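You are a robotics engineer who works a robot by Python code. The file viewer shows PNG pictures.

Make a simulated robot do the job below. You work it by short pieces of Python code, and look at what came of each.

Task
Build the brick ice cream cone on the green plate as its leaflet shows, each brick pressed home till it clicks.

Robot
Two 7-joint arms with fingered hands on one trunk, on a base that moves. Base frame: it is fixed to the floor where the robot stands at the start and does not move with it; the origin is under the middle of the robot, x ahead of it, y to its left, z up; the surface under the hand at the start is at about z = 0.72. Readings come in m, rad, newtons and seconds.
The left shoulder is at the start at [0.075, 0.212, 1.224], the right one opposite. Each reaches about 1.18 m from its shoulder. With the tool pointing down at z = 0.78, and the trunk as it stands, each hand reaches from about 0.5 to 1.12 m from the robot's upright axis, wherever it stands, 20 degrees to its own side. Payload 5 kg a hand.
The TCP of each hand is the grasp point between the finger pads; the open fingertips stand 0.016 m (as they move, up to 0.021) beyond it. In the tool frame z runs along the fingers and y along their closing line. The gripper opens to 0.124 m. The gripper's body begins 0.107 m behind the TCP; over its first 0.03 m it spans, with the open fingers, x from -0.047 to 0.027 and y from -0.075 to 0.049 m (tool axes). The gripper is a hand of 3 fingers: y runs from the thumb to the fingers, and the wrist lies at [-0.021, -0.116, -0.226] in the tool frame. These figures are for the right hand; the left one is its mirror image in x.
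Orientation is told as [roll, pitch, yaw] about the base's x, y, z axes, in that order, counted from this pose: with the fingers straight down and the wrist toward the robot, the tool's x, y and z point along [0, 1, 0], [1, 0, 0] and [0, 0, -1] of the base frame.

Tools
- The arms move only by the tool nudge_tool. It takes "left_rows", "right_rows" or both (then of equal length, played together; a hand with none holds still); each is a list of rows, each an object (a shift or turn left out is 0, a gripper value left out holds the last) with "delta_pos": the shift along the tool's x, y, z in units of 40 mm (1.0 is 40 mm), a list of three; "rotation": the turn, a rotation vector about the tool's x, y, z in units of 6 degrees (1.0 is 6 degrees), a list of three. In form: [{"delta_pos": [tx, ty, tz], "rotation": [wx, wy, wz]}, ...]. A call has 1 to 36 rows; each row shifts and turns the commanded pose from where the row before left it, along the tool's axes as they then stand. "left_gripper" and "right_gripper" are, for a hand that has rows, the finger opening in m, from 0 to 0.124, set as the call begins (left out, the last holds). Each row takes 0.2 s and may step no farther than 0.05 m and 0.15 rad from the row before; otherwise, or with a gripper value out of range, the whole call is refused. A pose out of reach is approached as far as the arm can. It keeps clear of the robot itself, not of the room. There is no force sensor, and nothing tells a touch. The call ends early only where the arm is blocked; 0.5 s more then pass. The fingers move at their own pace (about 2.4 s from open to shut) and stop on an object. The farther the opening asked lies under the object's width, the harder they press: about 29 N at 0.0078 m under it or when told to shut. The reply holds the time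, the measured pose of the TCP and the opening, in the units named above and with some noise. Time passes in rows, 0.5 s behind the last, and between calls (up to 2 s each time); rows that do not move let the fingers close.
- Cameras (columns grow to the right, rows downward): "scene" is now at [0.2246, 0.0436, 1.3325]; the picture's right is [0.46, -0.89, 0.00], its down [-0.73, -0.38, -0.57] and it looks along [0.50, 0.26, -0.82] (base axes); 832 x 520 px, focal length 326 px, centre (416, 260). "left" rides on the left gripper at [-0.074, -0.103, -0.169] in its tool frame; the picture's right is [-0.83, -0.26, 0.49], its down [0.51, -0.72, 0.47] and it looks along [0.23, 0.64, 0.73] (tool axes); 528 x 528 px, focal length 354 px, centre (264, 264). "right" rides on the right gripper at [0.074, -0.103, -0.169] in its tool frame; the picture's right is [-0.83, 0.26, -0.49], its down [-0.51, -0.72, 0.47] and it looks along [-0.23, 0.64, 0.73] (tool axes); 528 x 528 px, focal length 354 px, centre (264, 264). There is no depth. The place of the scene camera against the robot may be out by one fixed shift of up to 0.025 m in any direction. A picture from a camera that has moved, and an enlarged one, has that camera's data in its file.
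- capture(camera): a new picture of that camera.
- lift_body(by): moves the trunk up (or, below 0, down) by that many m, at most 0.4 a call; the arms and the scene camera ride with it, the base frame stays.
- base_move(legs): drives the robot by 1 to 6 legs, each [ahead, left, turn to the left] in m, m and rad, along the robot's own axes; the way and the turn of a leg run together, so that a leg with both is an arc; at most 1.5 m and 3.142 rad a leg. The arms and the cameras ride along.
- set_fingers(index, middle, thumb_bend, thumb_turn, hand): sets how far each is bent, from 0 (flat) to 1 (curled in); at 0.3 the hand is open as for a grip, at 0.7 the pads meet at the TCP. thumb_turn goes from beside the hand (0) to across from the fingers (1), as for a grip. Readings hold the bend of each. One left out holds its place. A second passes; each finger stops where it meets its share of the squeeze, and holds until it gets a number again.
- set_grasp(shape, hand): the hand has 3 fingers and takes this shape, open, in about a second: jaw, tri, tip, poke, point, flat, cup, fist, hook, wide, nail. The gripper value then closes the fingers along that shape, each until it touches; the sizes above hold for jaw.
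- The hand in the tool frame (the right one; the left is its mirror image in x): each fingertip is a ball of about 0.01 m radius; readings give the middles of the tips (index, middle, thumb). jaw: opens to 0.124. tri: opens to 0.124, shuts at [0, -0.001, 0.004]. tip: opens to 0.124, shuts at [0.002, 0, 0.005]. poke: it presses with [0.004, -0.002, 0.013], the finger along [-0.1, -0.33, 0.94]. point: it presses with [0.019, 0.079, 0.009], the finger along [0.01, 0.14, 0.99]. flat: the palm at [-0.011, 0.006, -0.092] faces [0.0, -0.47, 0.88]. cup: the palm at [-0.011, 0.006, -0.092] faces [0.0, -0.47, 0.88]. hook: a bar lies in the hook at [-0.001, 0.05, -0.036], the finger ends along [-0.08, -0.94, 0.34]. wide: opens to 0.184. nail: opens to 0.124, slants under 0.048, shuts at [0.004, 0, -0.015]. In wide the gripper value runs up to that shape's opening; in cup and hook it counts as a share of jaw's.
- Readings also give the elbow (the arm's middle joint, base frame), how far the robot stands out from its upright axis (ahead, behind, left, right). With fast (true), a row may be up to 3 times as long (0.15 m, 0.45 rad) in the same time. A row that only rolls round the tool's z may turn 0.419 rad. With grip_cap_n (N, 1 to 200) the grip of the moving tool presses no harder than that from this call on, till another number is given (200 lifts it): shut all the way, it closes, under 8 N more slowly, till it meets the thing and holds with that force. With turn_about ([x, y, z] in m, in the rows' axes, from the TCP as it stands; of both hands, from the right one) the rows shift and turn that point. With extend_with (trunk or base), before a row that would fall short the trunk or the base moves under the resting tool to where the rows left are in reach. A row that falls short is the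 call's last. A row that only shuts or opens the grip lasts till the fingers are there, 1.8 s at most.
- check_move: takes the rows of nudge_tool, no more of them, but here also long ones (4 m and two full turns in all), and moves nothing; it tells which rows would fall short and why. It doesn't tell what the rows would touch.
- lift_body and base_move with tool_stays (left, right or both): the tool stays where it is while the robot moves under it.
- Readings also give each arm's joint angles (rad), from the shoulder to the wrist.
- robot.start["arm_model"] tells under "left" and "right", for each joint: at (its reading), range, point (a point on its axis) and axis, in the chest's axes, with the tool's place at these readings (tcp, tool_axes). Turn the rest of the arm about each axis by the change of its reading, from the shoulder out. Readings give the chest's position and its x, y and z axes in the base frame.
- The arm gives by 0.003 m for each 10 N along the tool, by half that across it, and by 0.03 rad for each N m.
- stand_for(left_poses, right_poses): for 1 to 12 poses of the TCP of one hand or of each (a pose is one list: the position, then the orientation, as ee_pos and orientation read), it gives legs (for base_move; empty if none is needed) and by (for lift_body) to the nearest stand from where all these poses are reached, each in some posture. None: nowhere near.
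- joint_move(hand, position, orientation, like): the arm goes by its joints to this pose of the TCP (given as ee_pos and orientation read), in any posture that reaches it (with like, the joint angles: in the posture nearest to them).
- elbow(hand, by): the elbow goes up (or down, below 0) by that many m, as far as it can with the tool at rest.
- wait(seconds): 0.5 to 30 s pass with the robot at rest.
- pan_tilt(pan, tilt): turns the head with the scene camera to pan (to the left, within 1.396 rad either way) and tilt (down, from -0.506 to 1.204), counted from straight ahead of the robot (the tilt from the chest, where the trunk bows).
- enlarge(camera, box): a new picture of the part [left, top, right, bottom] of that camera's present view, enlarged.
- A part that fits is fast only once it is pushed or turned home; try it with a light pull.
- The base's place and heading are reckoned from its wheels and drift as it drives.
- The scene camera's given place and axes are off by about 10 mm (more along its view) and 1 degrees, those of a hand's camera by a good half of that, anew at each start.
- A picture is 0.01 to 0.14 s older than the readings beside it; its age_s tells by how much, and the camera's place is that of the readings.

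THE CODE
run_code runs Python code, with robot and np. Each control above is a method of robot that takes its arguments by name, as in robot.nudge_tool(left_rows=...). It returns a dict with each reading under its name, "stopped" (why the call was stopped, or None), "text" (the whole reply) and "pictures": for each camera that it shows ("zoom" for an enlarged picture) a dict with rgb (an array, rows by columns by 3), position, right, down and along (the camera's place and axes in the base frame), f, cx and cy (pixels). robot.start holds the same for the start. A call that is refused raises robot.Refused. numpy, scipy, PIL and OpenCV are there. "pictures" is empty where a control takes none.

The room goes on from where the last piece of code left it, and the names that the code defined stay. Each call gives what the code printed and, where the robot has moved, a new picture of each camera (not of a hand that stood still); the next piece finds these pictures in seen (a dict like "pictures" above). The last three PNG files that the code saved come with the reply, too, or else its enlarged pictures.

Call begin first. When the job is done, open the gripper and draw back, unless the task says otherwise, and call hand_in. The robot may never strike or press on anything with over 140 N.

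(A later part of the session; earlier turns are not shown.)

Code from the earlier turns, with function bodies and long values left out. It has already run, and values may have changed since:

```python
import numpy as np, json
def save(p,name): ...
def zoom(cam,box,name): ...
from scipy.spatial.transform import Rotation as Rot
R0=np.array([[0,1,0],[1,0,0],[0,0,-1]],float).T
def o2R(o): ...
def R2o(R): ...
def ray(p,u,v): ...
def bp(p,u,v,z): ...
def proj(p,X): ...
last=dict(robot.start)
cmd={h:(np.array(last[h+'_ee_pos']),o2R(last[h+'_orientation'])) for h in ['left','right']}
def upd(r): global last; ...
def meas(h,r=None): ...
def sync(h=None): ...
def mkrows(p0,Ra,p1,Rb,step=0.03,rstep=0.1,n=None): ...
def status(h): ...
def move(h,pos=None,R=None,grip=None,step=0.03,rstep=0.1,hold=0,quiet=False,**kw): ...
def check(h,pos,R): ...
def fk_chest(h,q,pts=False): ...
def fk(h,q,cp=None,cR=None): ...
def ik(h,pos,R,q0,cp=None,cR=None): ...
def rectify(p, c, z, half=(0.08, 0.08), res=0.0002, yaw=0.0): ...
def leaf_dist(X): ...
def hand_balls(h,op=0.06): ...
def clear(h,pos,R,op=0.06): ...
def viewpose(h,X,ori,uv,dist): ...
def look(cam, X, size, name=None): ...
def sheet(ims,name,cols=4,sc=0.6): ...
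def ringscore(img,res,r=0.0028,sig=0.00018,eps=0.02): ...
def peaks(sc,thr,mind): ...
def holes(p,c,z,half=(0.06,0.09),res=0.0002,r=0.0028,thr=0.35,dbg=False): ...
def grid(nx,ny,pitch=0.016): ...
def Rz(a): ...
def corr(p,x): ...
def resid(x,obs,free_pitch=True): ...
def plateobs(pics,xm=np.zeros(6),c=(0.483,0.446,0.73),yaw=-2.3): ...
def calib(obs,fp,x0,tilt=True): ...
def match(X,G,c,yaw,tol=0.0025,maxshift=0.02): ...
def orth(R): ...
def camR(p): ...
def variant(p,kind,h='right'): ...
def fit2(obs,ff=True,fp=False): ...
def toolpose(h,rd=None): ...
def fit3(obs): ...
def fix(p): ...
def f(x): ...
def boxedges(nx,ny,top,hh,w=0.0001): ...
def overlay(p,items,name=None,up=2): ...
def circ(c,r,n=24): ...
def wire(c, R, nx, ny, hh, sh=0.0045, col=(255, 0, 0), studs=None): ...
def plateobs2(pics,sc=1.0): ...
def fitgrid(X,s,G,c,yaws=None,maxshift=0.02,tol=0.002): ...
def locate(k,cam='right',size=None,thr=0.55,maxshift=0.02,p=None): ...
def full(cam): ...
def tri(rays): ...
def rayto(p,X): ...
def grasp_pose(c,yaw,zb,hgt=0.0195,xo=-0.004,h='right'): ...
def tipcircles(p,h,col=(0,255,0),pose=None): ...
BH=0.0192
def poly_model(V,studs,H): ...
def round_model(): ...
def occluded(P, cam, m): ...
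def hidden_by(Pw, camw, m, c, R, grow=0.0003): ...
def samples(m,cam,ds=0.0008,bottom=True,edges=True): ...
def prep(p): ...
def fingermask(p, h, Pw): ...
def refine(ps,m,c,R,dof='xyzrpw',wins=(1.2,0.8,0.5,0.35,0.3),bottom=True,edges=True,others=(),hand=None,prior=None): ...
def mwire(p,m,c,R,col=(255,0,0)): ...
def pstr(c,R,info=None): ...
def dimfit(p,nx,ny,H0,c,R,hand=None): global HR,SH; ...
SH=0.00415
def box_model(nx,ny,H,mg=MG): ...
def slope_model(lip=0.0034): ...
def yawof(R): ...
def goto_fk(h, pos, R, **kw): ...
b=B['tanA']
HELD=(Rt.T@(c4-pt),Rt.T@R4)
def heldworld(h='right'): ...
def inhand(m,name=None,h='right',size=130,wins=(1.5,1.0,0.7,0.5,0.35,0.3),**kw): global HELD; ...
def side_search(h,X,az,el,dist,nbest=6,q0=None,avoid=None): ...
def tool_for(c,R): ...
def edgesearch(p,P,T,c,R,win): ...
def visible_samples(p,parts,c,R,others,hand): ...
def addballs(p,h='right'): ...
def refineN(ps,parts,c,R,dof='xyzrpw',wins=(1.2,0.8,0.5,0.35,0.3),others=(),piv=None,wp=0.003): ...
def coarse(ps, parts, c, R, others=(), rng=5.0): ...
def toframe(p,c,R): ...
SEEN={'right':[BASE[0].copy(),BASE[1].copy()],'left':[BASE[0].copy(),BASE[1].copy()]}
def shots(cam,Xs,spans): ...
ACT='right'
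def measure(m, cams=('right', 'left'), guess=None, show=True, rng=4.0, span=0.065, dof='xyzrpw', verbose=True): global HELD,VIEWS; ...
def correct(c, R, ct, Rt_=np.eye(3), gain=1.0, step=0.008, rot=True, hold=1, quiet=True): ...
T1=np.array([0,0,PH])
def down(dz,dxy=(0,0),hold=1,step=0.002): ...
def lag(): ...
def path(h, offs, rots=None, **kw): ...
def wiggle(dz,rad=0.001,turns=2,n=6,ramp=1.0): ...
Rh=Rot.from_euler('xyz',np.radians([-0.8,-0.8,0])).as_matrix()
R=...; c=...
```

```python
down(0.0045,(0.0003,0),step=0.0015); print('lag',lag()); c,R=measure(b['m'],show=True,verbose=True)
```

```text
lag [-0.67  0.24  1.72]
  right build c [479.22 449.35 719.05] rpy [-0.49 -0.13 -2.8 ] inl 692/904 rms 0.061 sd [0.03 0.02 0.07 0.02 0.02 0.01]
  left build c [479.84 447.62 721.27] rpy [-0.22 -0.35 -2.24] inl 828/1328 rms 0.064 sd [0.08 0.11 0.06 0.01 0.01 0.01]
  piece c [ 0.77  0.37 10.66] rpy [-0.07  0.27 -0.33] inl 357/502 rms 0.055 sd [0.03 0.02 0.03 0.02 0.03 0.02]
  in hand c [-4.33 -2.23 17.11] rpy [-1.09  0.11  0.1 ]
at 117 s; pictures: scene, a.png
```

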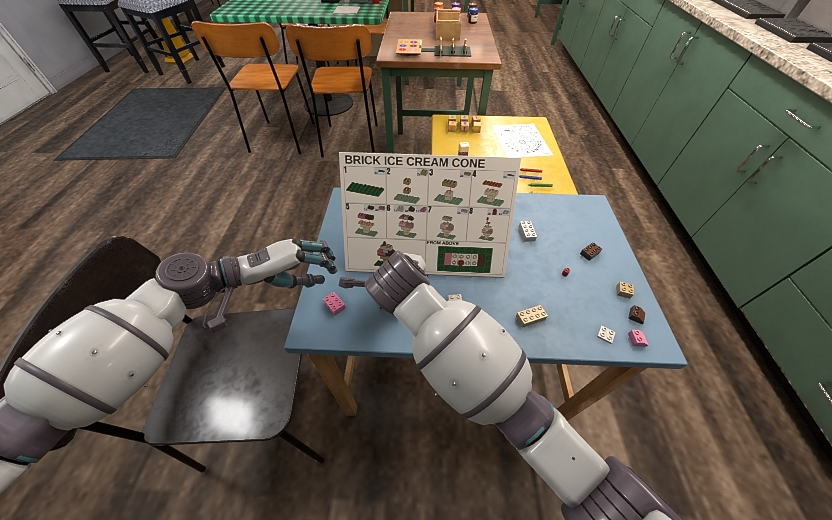

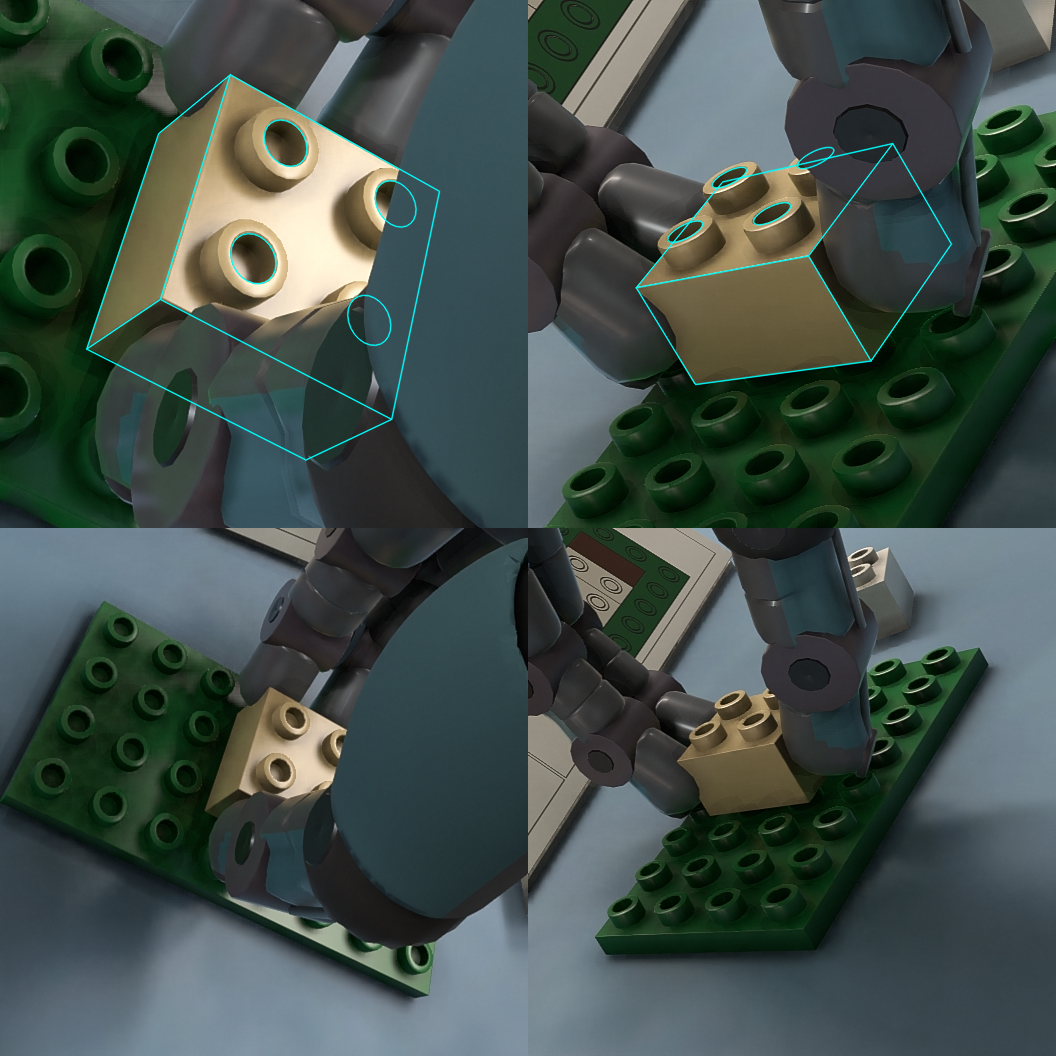

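```python
down(0.0005,-c[:2]); print('lag',lag()); c,R=measure(b['m'],show=False,verbose=False)
wiggle(0.0015,0.001); print('lag',lag()); c,R=measure(b['m'],show=True,verbose=True)
```

```text
lag [-0.77 -0.49  1.1 ]
  piece c [-0.1  -0.02  9.94] rpy [-0.19 -0.03  0.23] inl 354/505 rms 0.054 sd [0.03 0.02 0.03 0.02 0.03 0.02]
lag [-1.19  0.15  2.  ]
  right build c [478.7  449.31 718.18] rpy [-0.53 -0.11 -3.63] inl 675/896 rms 0.062 sd [0.04 0.02 0.07 0.02 0.02 0.01]
  left build c [480.24 448.12 720.99] rpy [-0.21 -0.35 -3.14] inl 776/1251 rms 0.060 sd [0.07 0.1  0.06 0.01 0.01 0.01]
  piece c [-0.12 -0.01  9.9 ] rpy [0.11 0.08 0.02] inl 354/508 rms 0.053 sd [0.03 0.02 0.03 0.02 0.03 0.02]
  in hand c [-4.28 -2.29 17.03] rpy [-0.95 -0.21 -0.45]
at 120 s; pictures: scene, a.png
```

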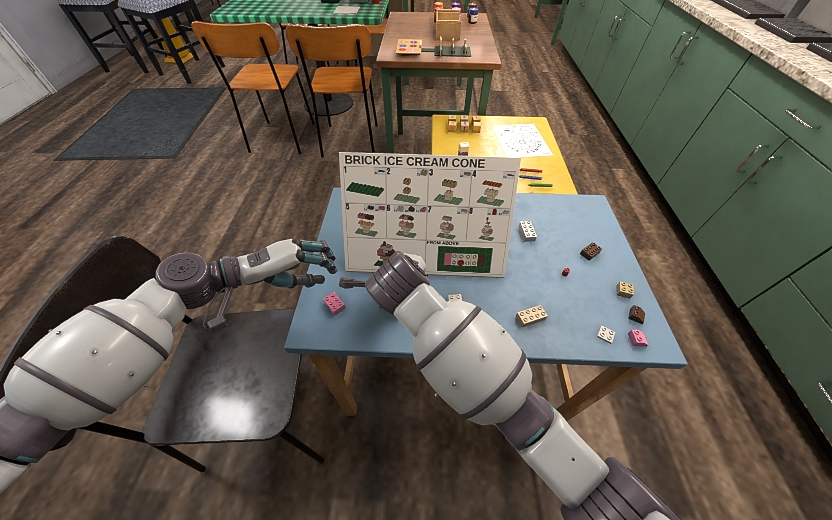

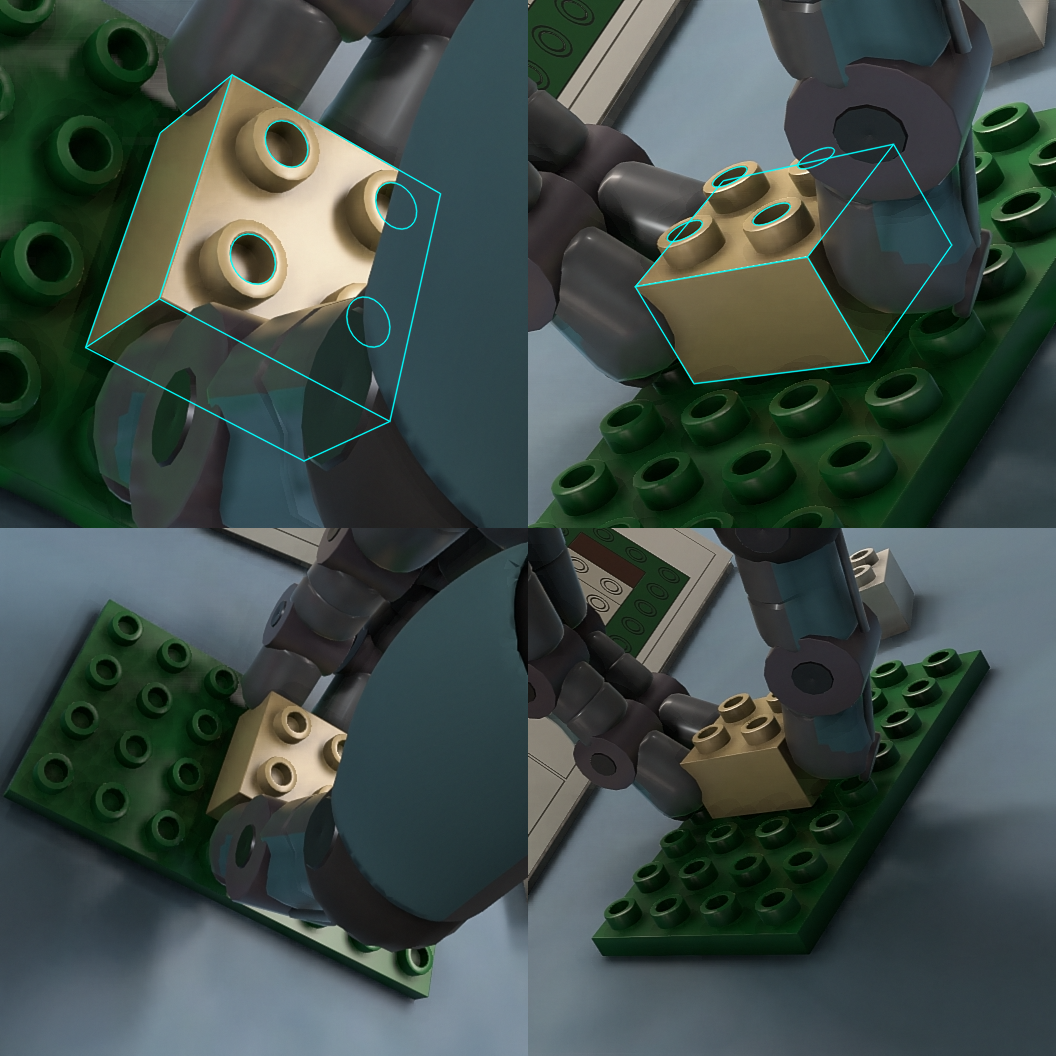

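```python
for i in range(4):
    down(0.002); print('lag',lag(),last['stopped'],last['right_orientation']); c,R=measure(b['m'],show=True,verbose=False); print('  held',pstr(HELD[0],R0@HELD[1]))
    if c[2]<0.0068: break
```

```text
lag [0.71 0.2  5.63] None [0.009, 0.001, -0.056]
  piece c [-0.1  -0.02  9.87] rpy [ 0.09 -0.07  0.11] inl 345/502 rms 0.055 sd [0.03 0.02 0.02 0.03 0.03 0.03]
  held c [-4.34 -2.1  17.02] rpy [-1.03 -0.29 -0.36]
lag [0.76 0.07 7.25] None [0.011, 0.005, -0.056]
  piece c [-0.06 -0.02  9.83] rpy [-0.13  0.06  0.1 ] inl 351/505 rms 0.056 sd [0.03 0.02 0.03 0.02 0.03 0.03]
  held c [-4.56 -2.12 17.  ] rpy [-1.31 -0.34 -0.37]
lag [ 0.72 -0.27 10.62] None [0.011, 0.005, -0.056]
  piece c [-0.09 -0.03  9.81] rpy [-0.23  0.19  0.19] inl 366/505 rms 0.054 sd [0.03 0.02 0.02 0.02 0.03 0.02]
  held c [-4.66 -2.21 16.93] rpy [-1.46 -0.17 -0.28]
lag [ 0.35  1.01 13.02] None [0.015, 0.002, -0.057]
  piece c [-0.09 -0.01  9.82] rpy [-0.35  0.18  0.24] inl 357/503 rms 0.056 sd [0.03 0.02 0.03 0.02 0.03 0.03]
  held c [-4.74 -2.18 16.97] rpy [-1.65 -0.12 -0.13]
at 124 s; pictures: scene, a.png
```

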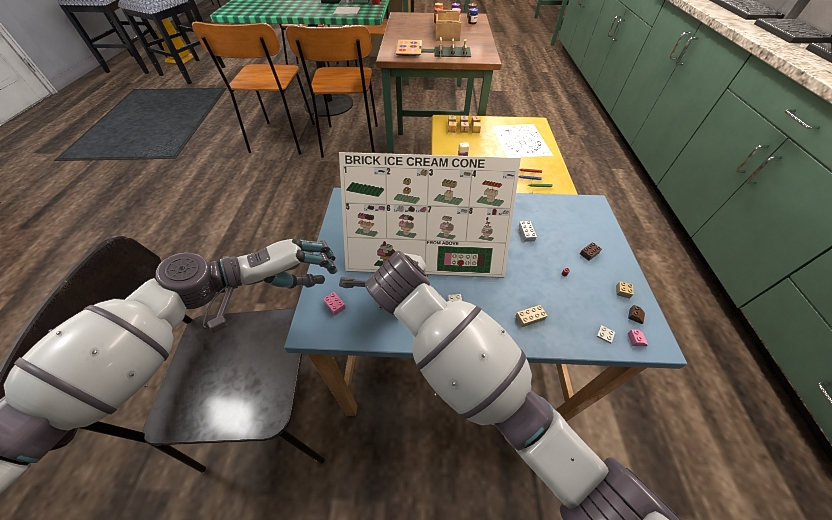

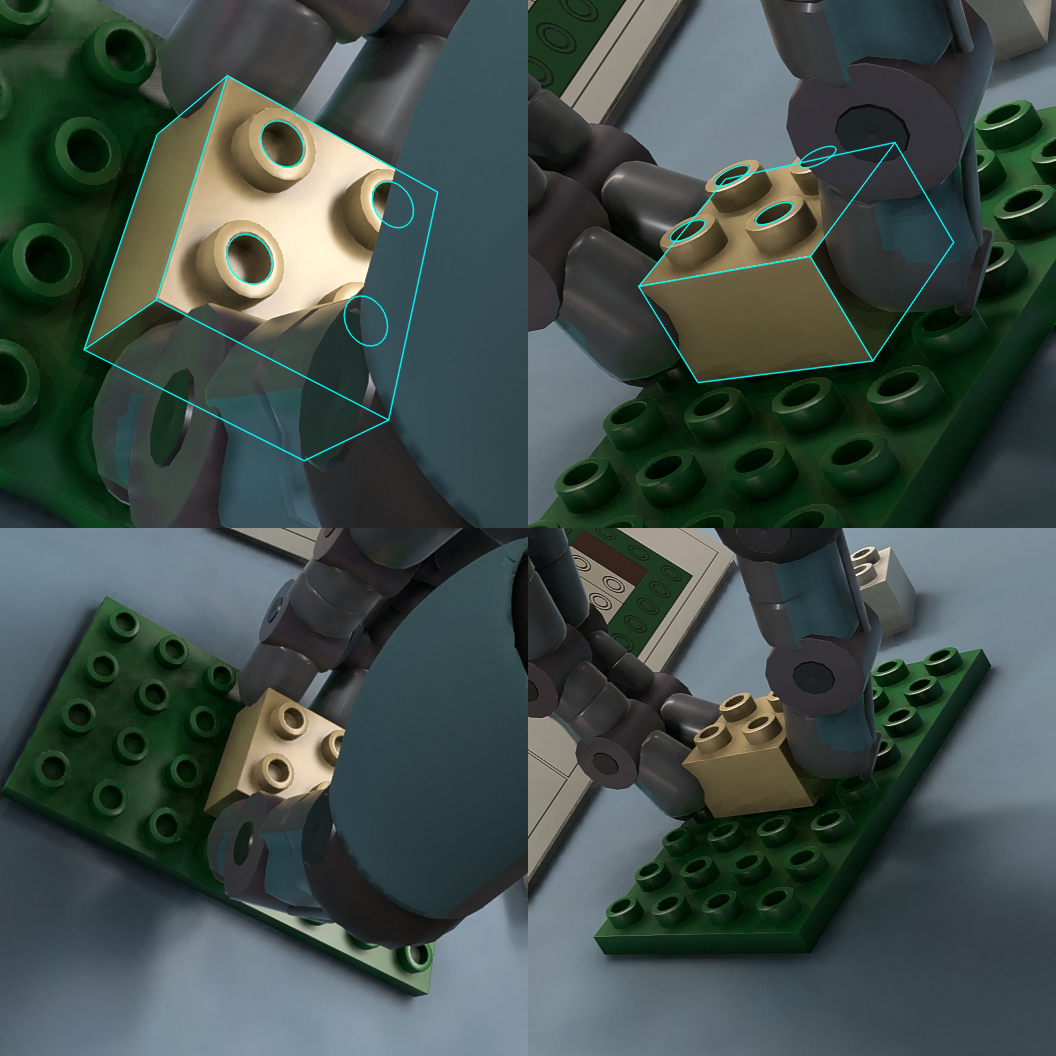

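```python
def info_():
    print('lag',lag(),'ee-cmd',((np.array(last[ACT+'_ee_pos'])-cmd[ACT][0])*1000).round(1),'chest',last['chest position'],'ori',last[ACT+'_orientation'],last['stopped'])
info_()
for i in range(3):
    down(0.002); info_(); c,R=measure(b['m'],show=True,verbose=False); print('  held',pstr(HELD[0],R0@HELD[1]),'build z',SEEN['right'][0][2].round(4))
    if c[2]<0.009 or last['stopped']: break
```

```text
lag [ 0.35  1.01 13.02] ee-cmd [ 0.4  0.1 11.6] chest [-0.1188, 0.3185, 1.31] ori [0.015, 0.002, -0.057] None
lag [ 1.52 -0.29 15.25] ee-cmd [ 0.3 -0.  13.6] chest [-0.1192, 0.3186, 1.31] ori [0.017, 0.002, -0.057] None
  piece c [-0.05 -0.01  9.79] rpy [-0.39  0.15  0.31] inl 345/501 rms 0.054 sd [0.03 0.02 0.02 0.02 0.03 0.02]
  held c [-4.73 -2.14 16.98] rpy [-1.81 -0.14 -0.07] build z 0.7215
lag [-0.78  0.46 14.31] ee-cmd [ 0.3 -0.  15.5] chest [-0.1203, 0.3188, 1.3082] ori [0.019, 0.002, -0.058] None
  piece c [-0.08  0.01  9.8 ] rpy [-0.37  0.19  0.31] inl 361/509 rms 0.053 sd [0.03 0.02 0.02 0.02 0.03 0.02]
  held c [-4.72 -2.2  16.91] rpy [-1.86 -0.09 -0.07] build z 0.7187
lag [-0.32  0.94 17.02] ee-cmd [ 0.6  0.1 17.5] chest [-0.1205, 0.3186, 1.3082] ori [0.019, 0.003, -0.058] None
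  piece c [-0.09  0.03  9.8 ] rpy [-0.38  0.23  0.29] inl 345/501 rms 0.052 sd [0.03 0.02 0.02 0.02 0.03 0.02]
  held c [-4.86 -2.38 16.86] rpy [-1.89 -0.09 -0.05] build z 0.7194
at 126 s; pictures: scene, a.png
```

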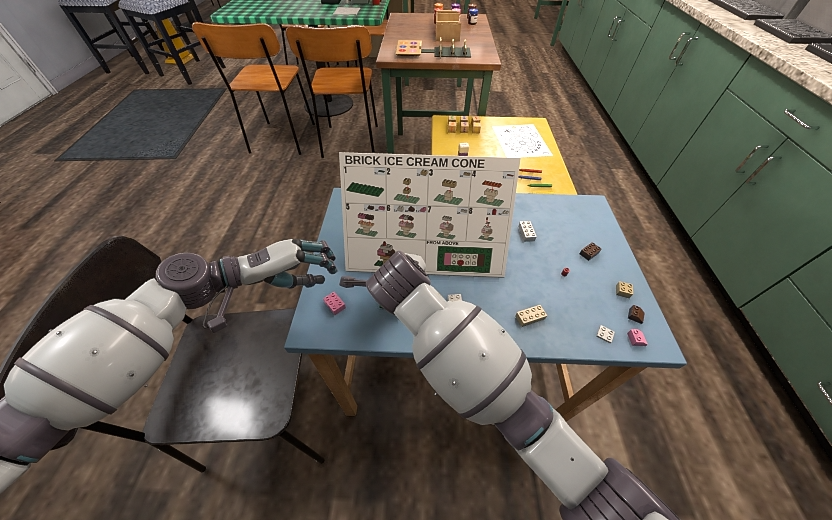

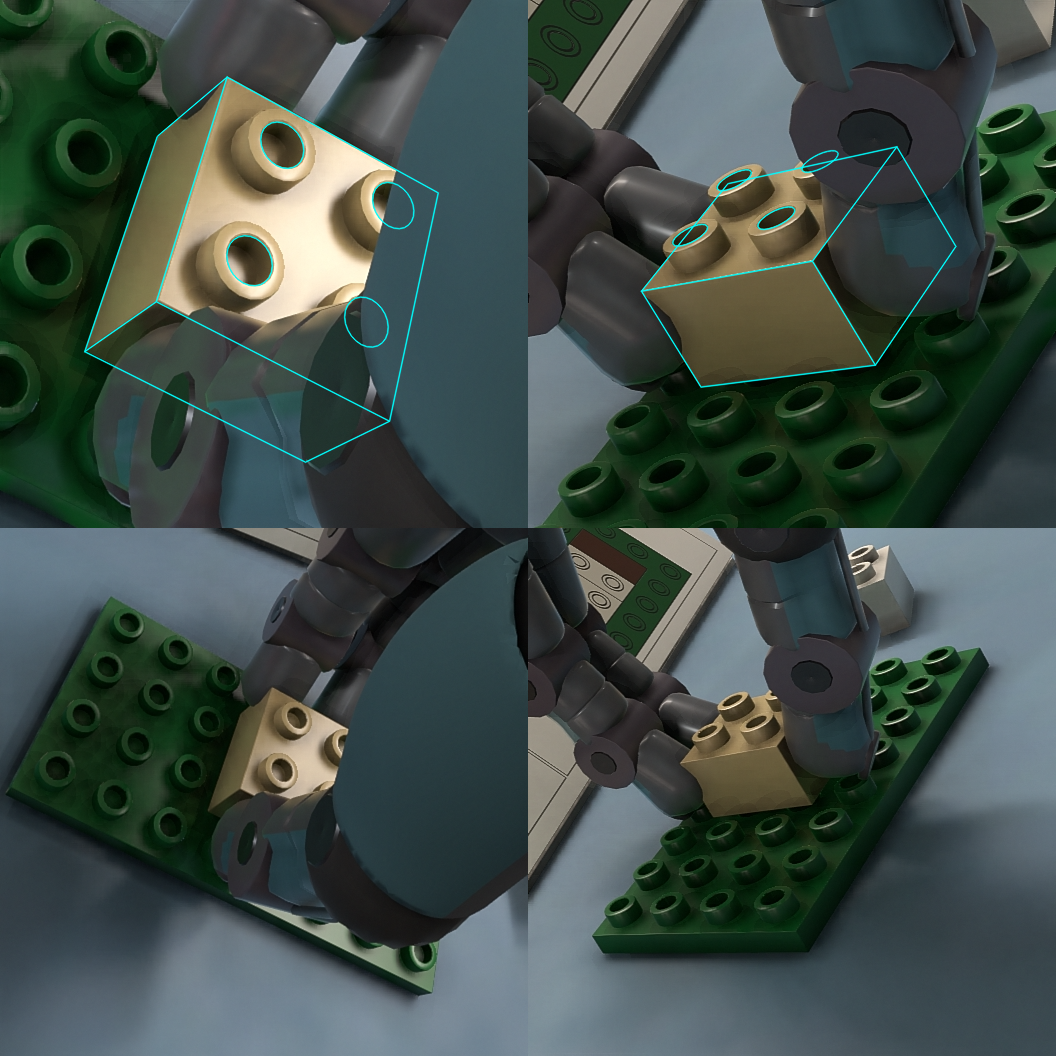

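```python
down(-0.015,step=0.004); info_()
move('right',grip=0.05,hold=3)
c,R=measure(b['m'],guess=(c,R),show=False)
down(-0.03,step=0.008); 
c,R=measure(b['m'],guess=(c,R),show=True)
```

```text
lag [-0.12  0.46  3.41] ee-cmd [ 0.4 -0.   2.7] chest [-0.1179, 0.3195, 1.3085] ori [0.01, 0.002, -0.058] None
right t=128.8 pos [0.482  0.4532 0.7438] ori(deg) [ 0.46  0.06 -3.32] open 0.0514 | err mm [-0.3 -0.  -0.3] deg [-0.01 -0.13  0.27] stopped None
  right build c [479.52 449.65 720.51] rpy [-0.54 -0.16 -3.63] inl 676/973 rms 0.063 sd [0.04 0.02 0.07 0.02 0.02 0.01]
  left build c [480.03 447.48 722.51] rpy [-0.3  -0.31 -3.1 ] inl 821/1259 rms 0.065 sd [0.08 0.11 0.07 0.01 0.01 0.01]
  piece c [-0.09  0.01  9.83] rpy [-0.35 -0.11  0.29] inl 448/601 rms 0.055 sd [0.02 0.02 0.02 0.02 0.02 0.02]
  right build c [479.35 449.48 720.3 ] rpy [-0.38 -0.05 -3.58] inl 811/1142 rms 0.064 sd [0.04 0.02 0.08 0.02 0.02 0.01]
  left build c [480.01 448.71 722.92] rpy [-0.17 -0.44 -3.08] inl 1060/1576 rms 0.068 sd [0.09 0.13 0.07 0.01 0.01 0.01]
  piece c [-0.03 -0.04  9.75] rpy [-0.44  0.04  0.21] inl 520/626 rms 0.054 sd [0.02 0.02 0.02 0.02 0.02 0.02]
at 130 s; pictures: scene, right, a.png
```

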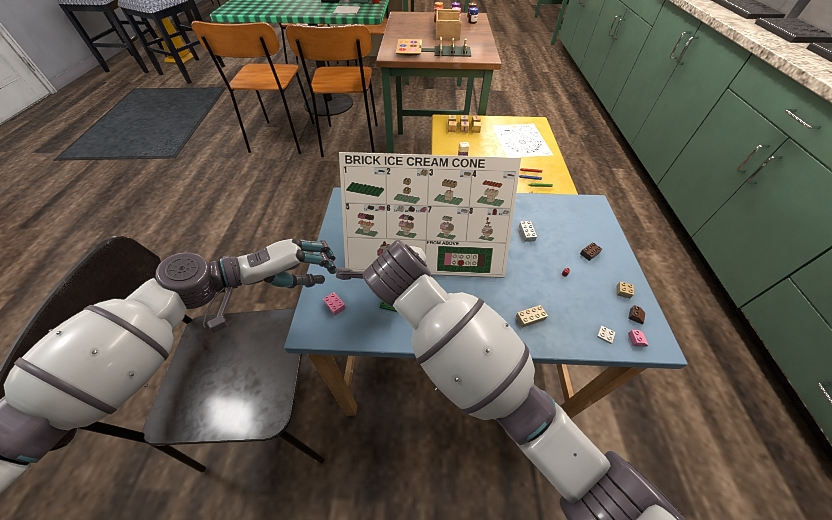

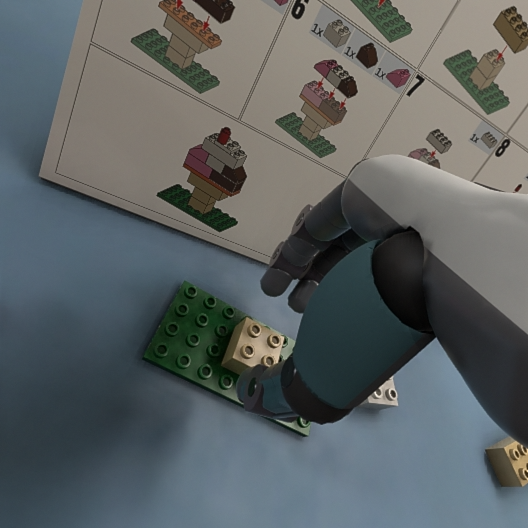

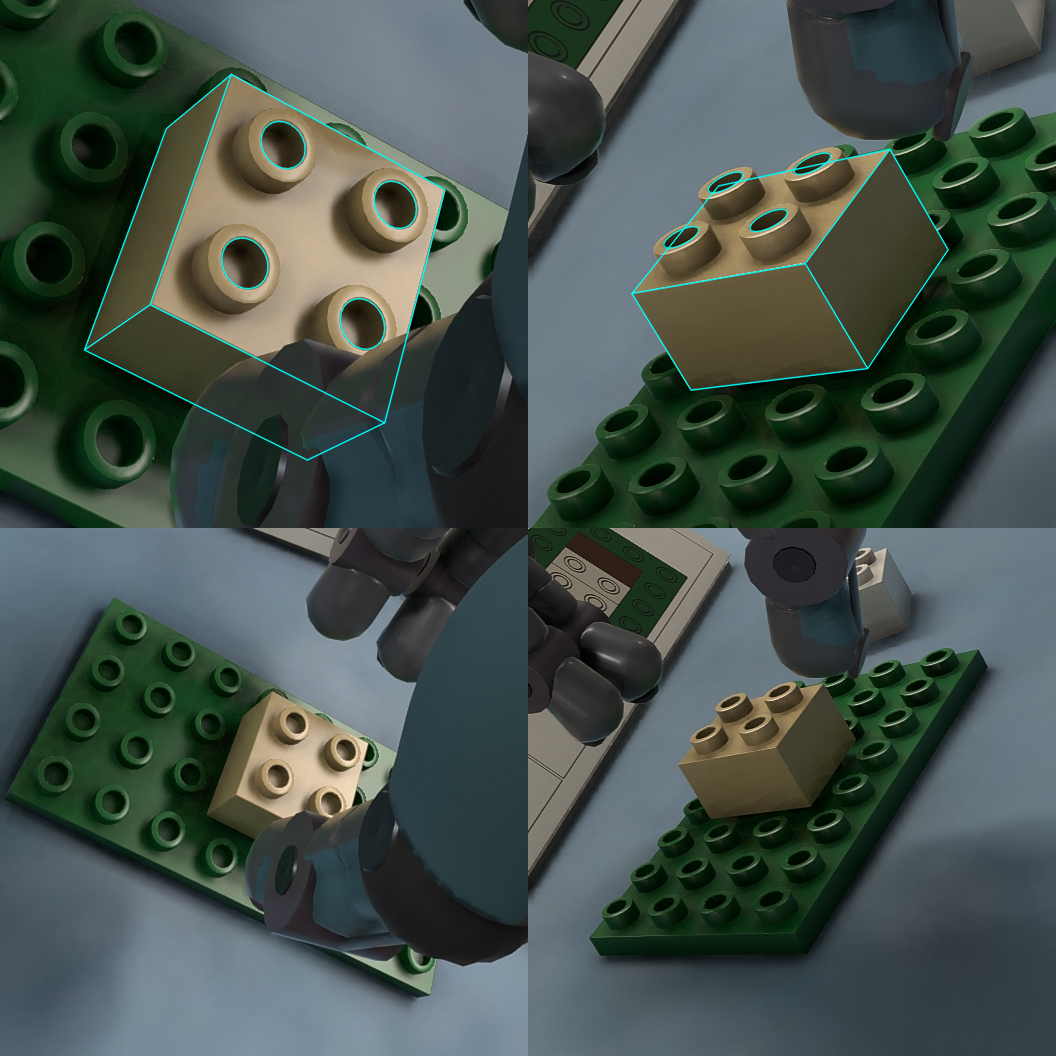

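```python
down(-0.02,step=0.01)
move('right',grip=0.0,hold=4); print(last['right_fingertips'],last['right_bend'])
p=shots('left',[toolpose('right')[0]],[0.12])[0]; overlay(p,[tipcircles(addballs(p),'right',pose=toolpose('right'))],'a.png',up=1)
r=upd(robot.set_grasp(shape='poke',hand='right')); upd(robot.wait(seconds=1.0)); print(last['right_fingertips'],last['right_bend'],last['right_opening'])
p=shots('left',[toolpose('right')[0]],[0.16])[0]; overlay(p,[tipcircles(p,'right',pose=toolpose('right'))],'b.png',up=1)
```

```text
right t=134.3 pos [0.4824 0.4538 0.7958] ori(deg) [ 0.52  0.06 -3.38] open 0.0 | err mm [0.1 0.6 1.7] deg [ 0.04 -0.13  0.21] stopped None
[[0.0069, 0.0057, 0.0049], [-0.0148, 0.0033, 0.0034], [-0.0018, -0.0045, 0.0022]] [0.7, 0.72, 0.7, 1.0]
[[0.0045, 0.0014, 0.0038], [-0.0135, -0.0036, -0.056], [0.0086, -0.0043, -0.0506]] [0.71, 0.93, 1.0, 1.0] 0.0
at 137 s; pictures: scene, right, a.png, b.png
```

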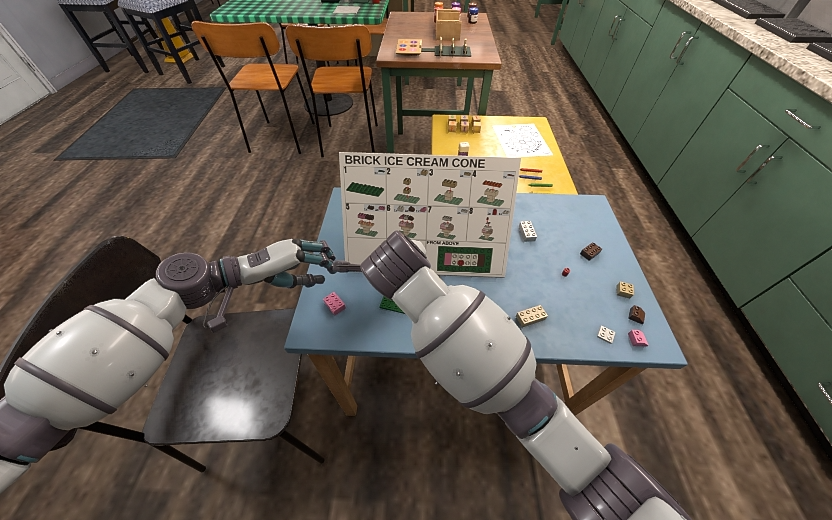

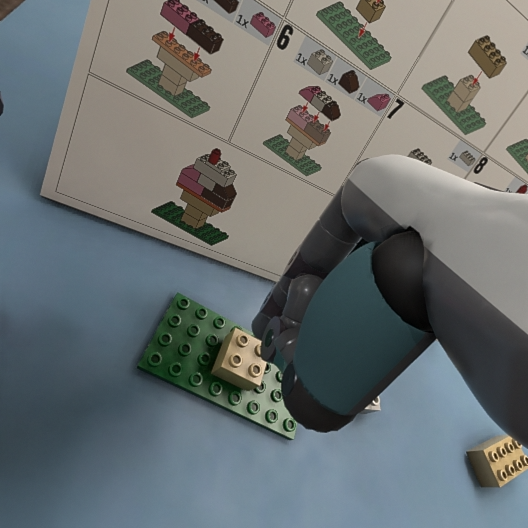

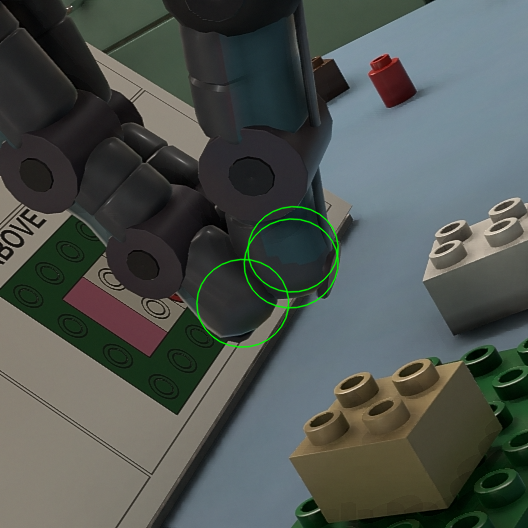

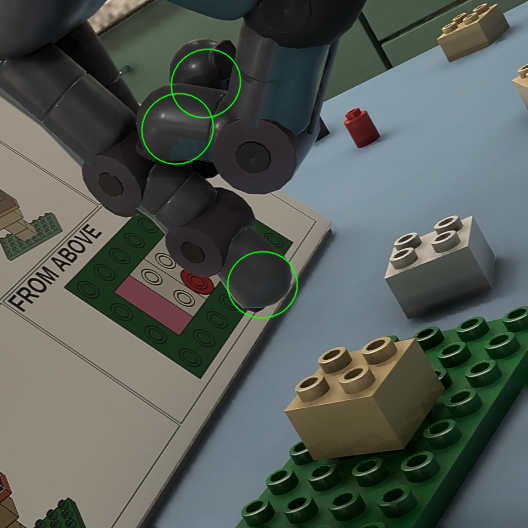

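```python
POKE=np.array([0.0043,0.0005,0.0135])
def poke_to(X,dz,yaw=0.0,step=0.012):
    c0,Rb=SEEN['right']; R=o2R([0,0,yawof(Rb)+yaw]); return goto_fk('right',c0+Rb@np.array(X)+[0,0,dz]-R@POKE,R,step=step,hold=1,quiet=True)
c,R=measure(b['m'],guess=(c,R),show=False)
top=c+[0,0,BH+SH]
poke_to(top,0.008); c,R=measure(b['m'],guess=(c,R),show=False)
poke_to(top,0.0,step=0.003); info_(); c,R=measure(b['m'],guess=(c,R),show=True)
```

```text
right build c [479.47 449.25 720.02] rpy [-0.43 -0.15 -3.65] inl 982/1515 rms 0.061 sd [0.02 0.02 0.05 0.02 0.02 0.01]
  left build c [480.12 448.82 723.42] rpy [-0.2  -0.47 -3.09] inl 1089/1611 rms 0.069 sd [0.08 0.12 0.06 0.01 0.01 0.01]
  piece c [-0.04 -0.02  9.76] rpy [-0.4   0.03  0.22] inl 554/670 rms 0.055 sd [0.02 0.02 0.02 0.02 0.02 0.02]
  right build c [479.6  449.38 718.92] rpy [-0.44 -0.28 -3.6 ] inl 891/1392 rms 0.060 sd [0.02 0.02 0.05 0.02 0.02 0.01]
  left build c [479.48 448.87 721.49] rpy [-0.18 -0.46 -3.07] inl 1047/1543 rms 0.069 sd [0.09 0.12 0.07 0.01 0.01 0.01]
  piece c [-0.01 -0.03  9.77] rpy [-0.42 -0.03  0.25] inl 462/614 rms 0.058 sd [0.02 0.02 0.02 0.03 0.02 0.02]
lag [-0.56 -0.26  0.2 ] ee-cmd [ 0.2 -0.1  0. ] chest [-0.1186, 0.3192, 1.307] ori [-0.001, -0.004, -0.065] None
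  right build c [480.28 449.54 718.76] rpy [-0.5  -0.32 -3.6 ] inl 875/1372 rms 0.062 sd [0.03 0.02 0.06 0.02 0.02 0.01]
  left build c [479.77 448.92 721.45] rpy [-0.19 -0.46 -3.05] inl 1075/1598 rms 0.069 sd [0.08 0.12 0.07 0.01 0.01 0.01]
  piece c [-0.06  0.01  9.83] rpy [-0.31 -0.02  0.22] inl 420/577 rms 0.058 sd [0.02 0.02 0.02 0.03 0.03 0.02]
at 139 s; pictures: scene, right, a.png
```

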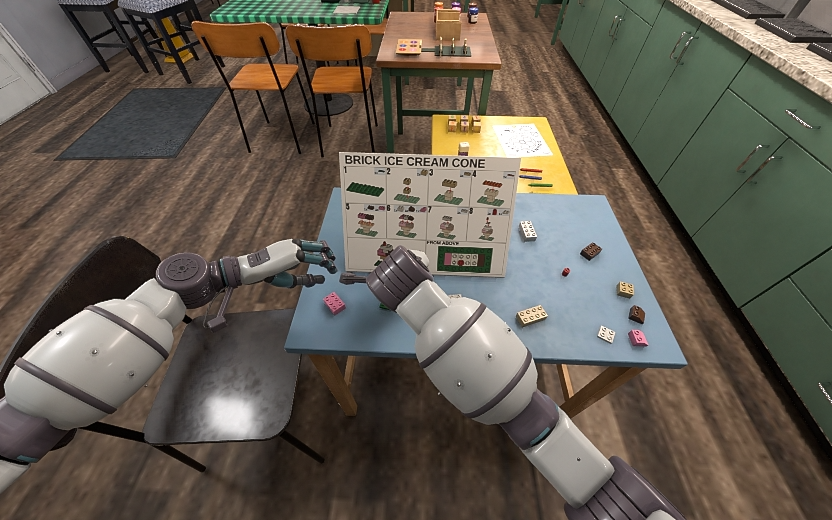

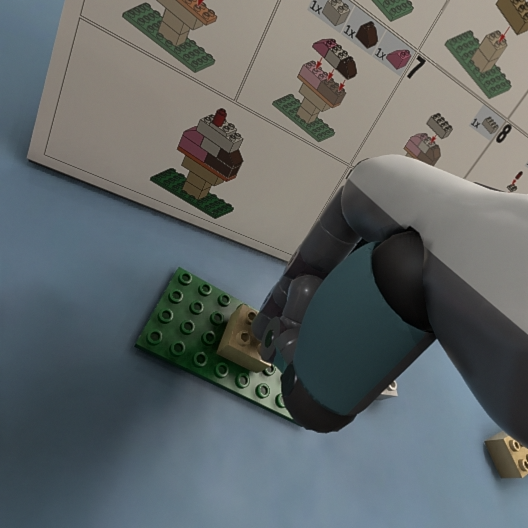

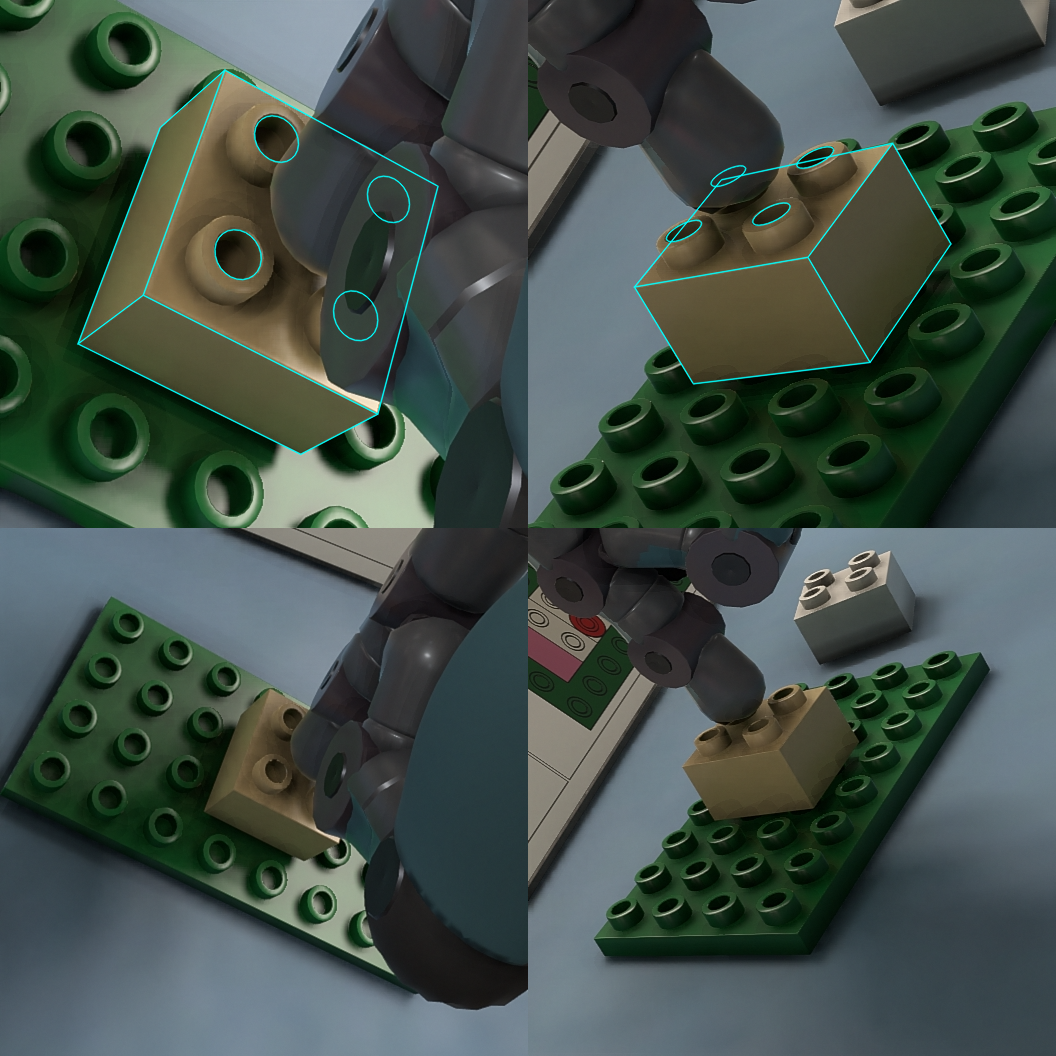

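```python
def meas_z(m,c,R,**kw):
    best=measure(m,guess=(c,R),**kw); return best
down(0.002,(-0.001,0))
for i in range(6):
    down(0.002); info_(); print('  tip',last['right_fingertips'][0]); c,R=measure(b['m'],guess=(c,R),show=True,verbose=False)
    if c[2]<0.009 or last['stopped']: break
```

```text
lag [-1.06  0.29  1.06] ee-cmd [-0.9 -1.2  1.8] chest [-0.1189, 0.3191, 1.3071] ori [-0.001, -0.004, -0.065] None
  tip [0.0047, 0.0011, 0.0032]
  piece c [-0.05  0.03  9.78] rpy [-0.61  0.05  0.19] inl 396/574 rms 0.060 sd [0.02 0.02 0.03 0.03 0.03 0.02]
lag [-1.34  0.79  2.53] ee-cmd [-0.8 -1.2  3.6] chest [-0.1191, 0.3191, 1.3071] ori [0.001, -0.006, -0.065] None
  tip [0.0047, 0.0011, 0.0032]
  piece c [-0.06  0.02  9.55] rpy [-1.63  0.94  0.25] inl 357/569 rms 0.066 sd [0.03 0.03 0.03 0.03 0.03 0.03]
lag [-1.01  0.83  3.54] ee-cmd [0.3 0.6 4.7] chest [-0.1191, 0.3191, 1.307] ori [0.003, -0.008, -0.067] None
  tip [0.0047, 0.0011, 0.0032]
  piece c [-0.09 -0.02  9.12] rpy [-2.82  1.21  0.19] inl 388/556 rms 0.062 sd [0.03 0.02 0.03 0.03 0.03 0.03]
lag [ 0.03 -0.63  5.95] ee-cmd [0.2 0.1 5.4] chest [-0.1191, 0.3184, 1.3077] ori [0.005, -0.01, -0.065] None
  tip [0.0041, 0.0007, 0.004]
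  piece c [-0.1  -0.07  7.64] rpy [-1.37  2.19  0.14] inl 364/542 rms 0.064 sd [0.03 0.03 0.03 0.03 0.03 0.03]
at 143 s; pictures: scene, right, a.png
```

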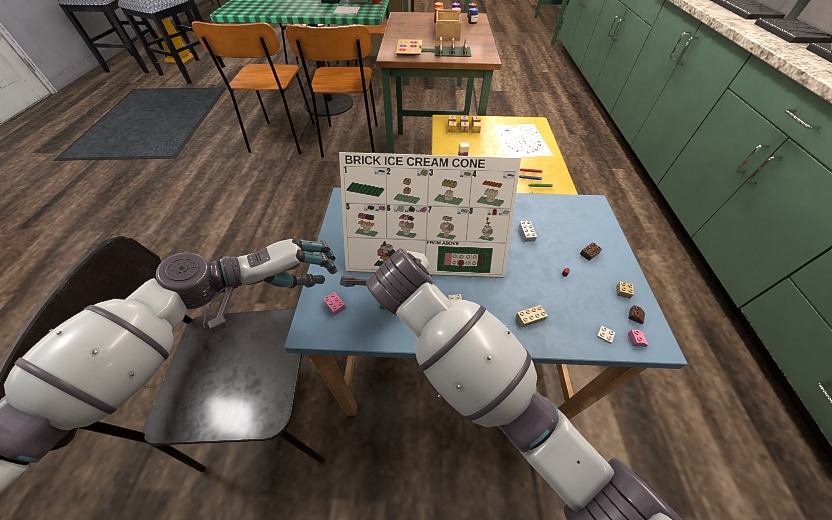

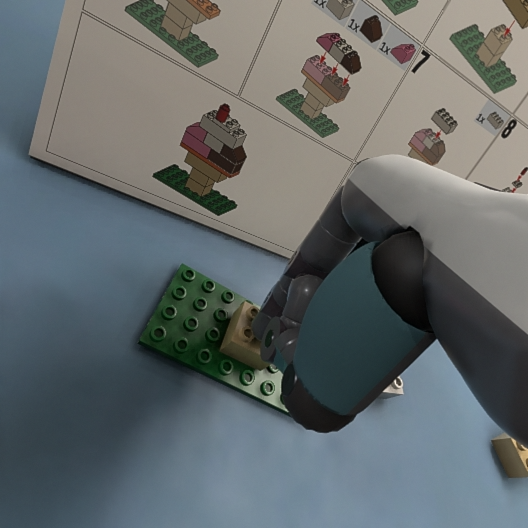

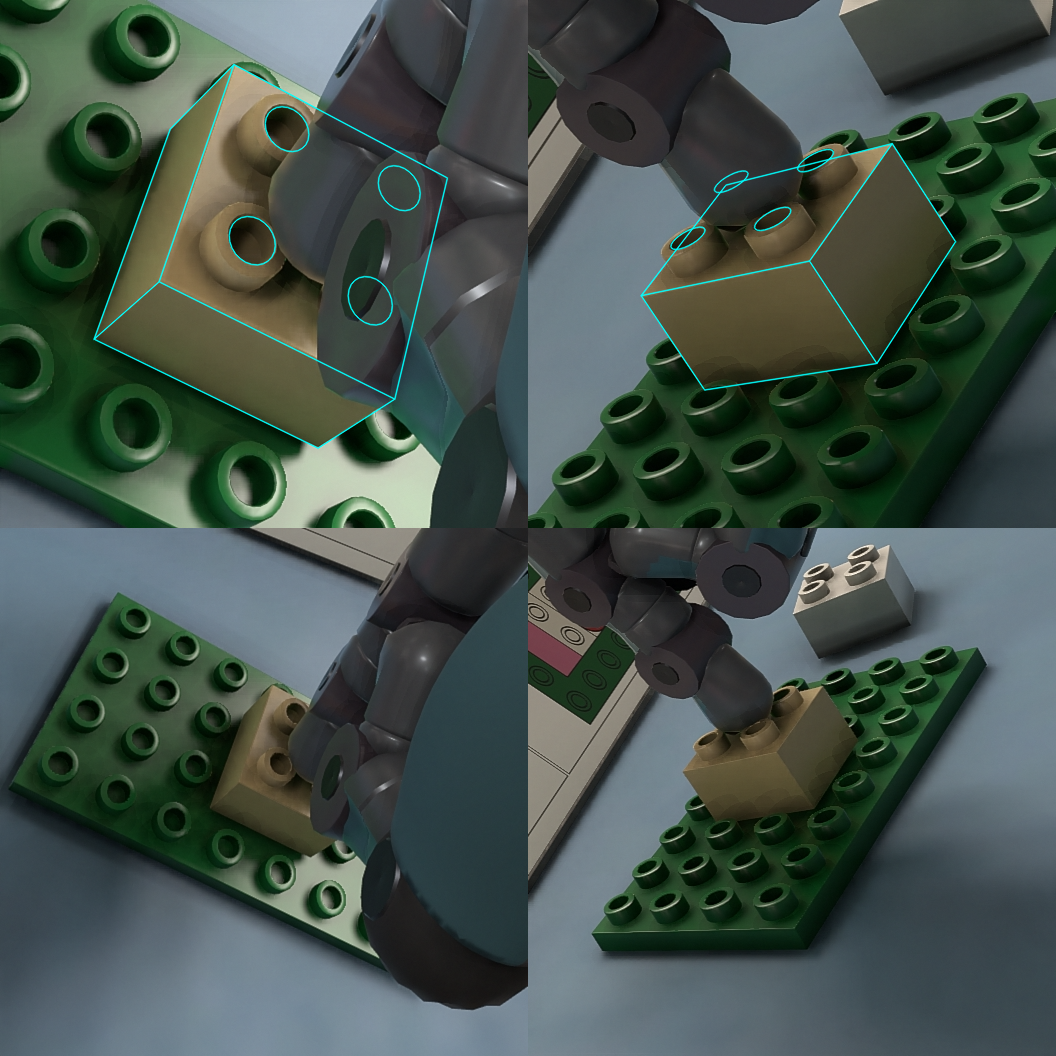

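```python
for i in range(3):
    down(0.002); info_(); print('  tip',last['right_fingertips'][0]); c,R=measure(b['m'],guess=(c,R),show=True,verbose=False)
    if last['stopped']: break
down(-0.025,step=0.005)
c,R=measure(b['m'],guess=(c,R),show=True)
```

```text
lag [ 1.5  -0.78  7.22] ee-cmd [0.7 1.1 7.5] chest [-0.1194, 0.3181, 1.3077] ori [0.005, -0.01, -0.067] None
  tip [0.0046, 0.0003, 0.0042]
  piece c [-0.08 -0.07  7.07] rpy [-1.74 -0.17  0.38] inl 348/541 rms 0.071 sd [0.03 0.03 0.04 0.04 0.04 0.03]
lag [1.01 0.44 9.48] ee-cmd [0.7 1.2 9.5] chest [-0.1191, 0.3194, 1.3089] ori [0.005, -0.011, -0.067] None
  tip [0.0046, 0.0003, 0.0042]
  piece c [-0.05 -0.07  7.02] rpy [-1.71 -0.21  0.29] inl 350/535 rms 0.067 sd [0.03 0.03 0.04 0.03 0.04 0.03]
lag [ 1.09  0.03 10.44] ee-cmd [ 1.9 -1.7 11.4] chest [-0.1195, 0.3194, 1.3088] ori [0.007, -0.014, -0.069] None
  tip [0.005, -0.0002, 0.0035]
  piece c [-0.05 -0.03  6.55] rpy [-0.03 -0.14  0.37] inl 345/533 rms 0.074 sd [0.03 0.04 0.04 0.04 0.04 0.03]
  right build c [479.77 448.85 719.84] rpy [-0.51 -0.26 -3.65] inl 956/1457 rms 0.061 sd [0.02 0.02 0.05 0.02 0.02 0.01]
  left build c [479.61 447.87 722.33] rpy [-0.29 -0.32 -3.13] inl 1161/1712 rms 0.071 sd [0.09 0.13 0.07 0.01 0.01 0.01]
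  piece c [-0.   -0.06  6.47] rpy [-0.15 -0.12  0.24] inl 447/583 rms 0.064 sd [0.02 0.02 0.03 0.02 0.02 0.03]
at 147 s; pictures: scene, right, a.png
```

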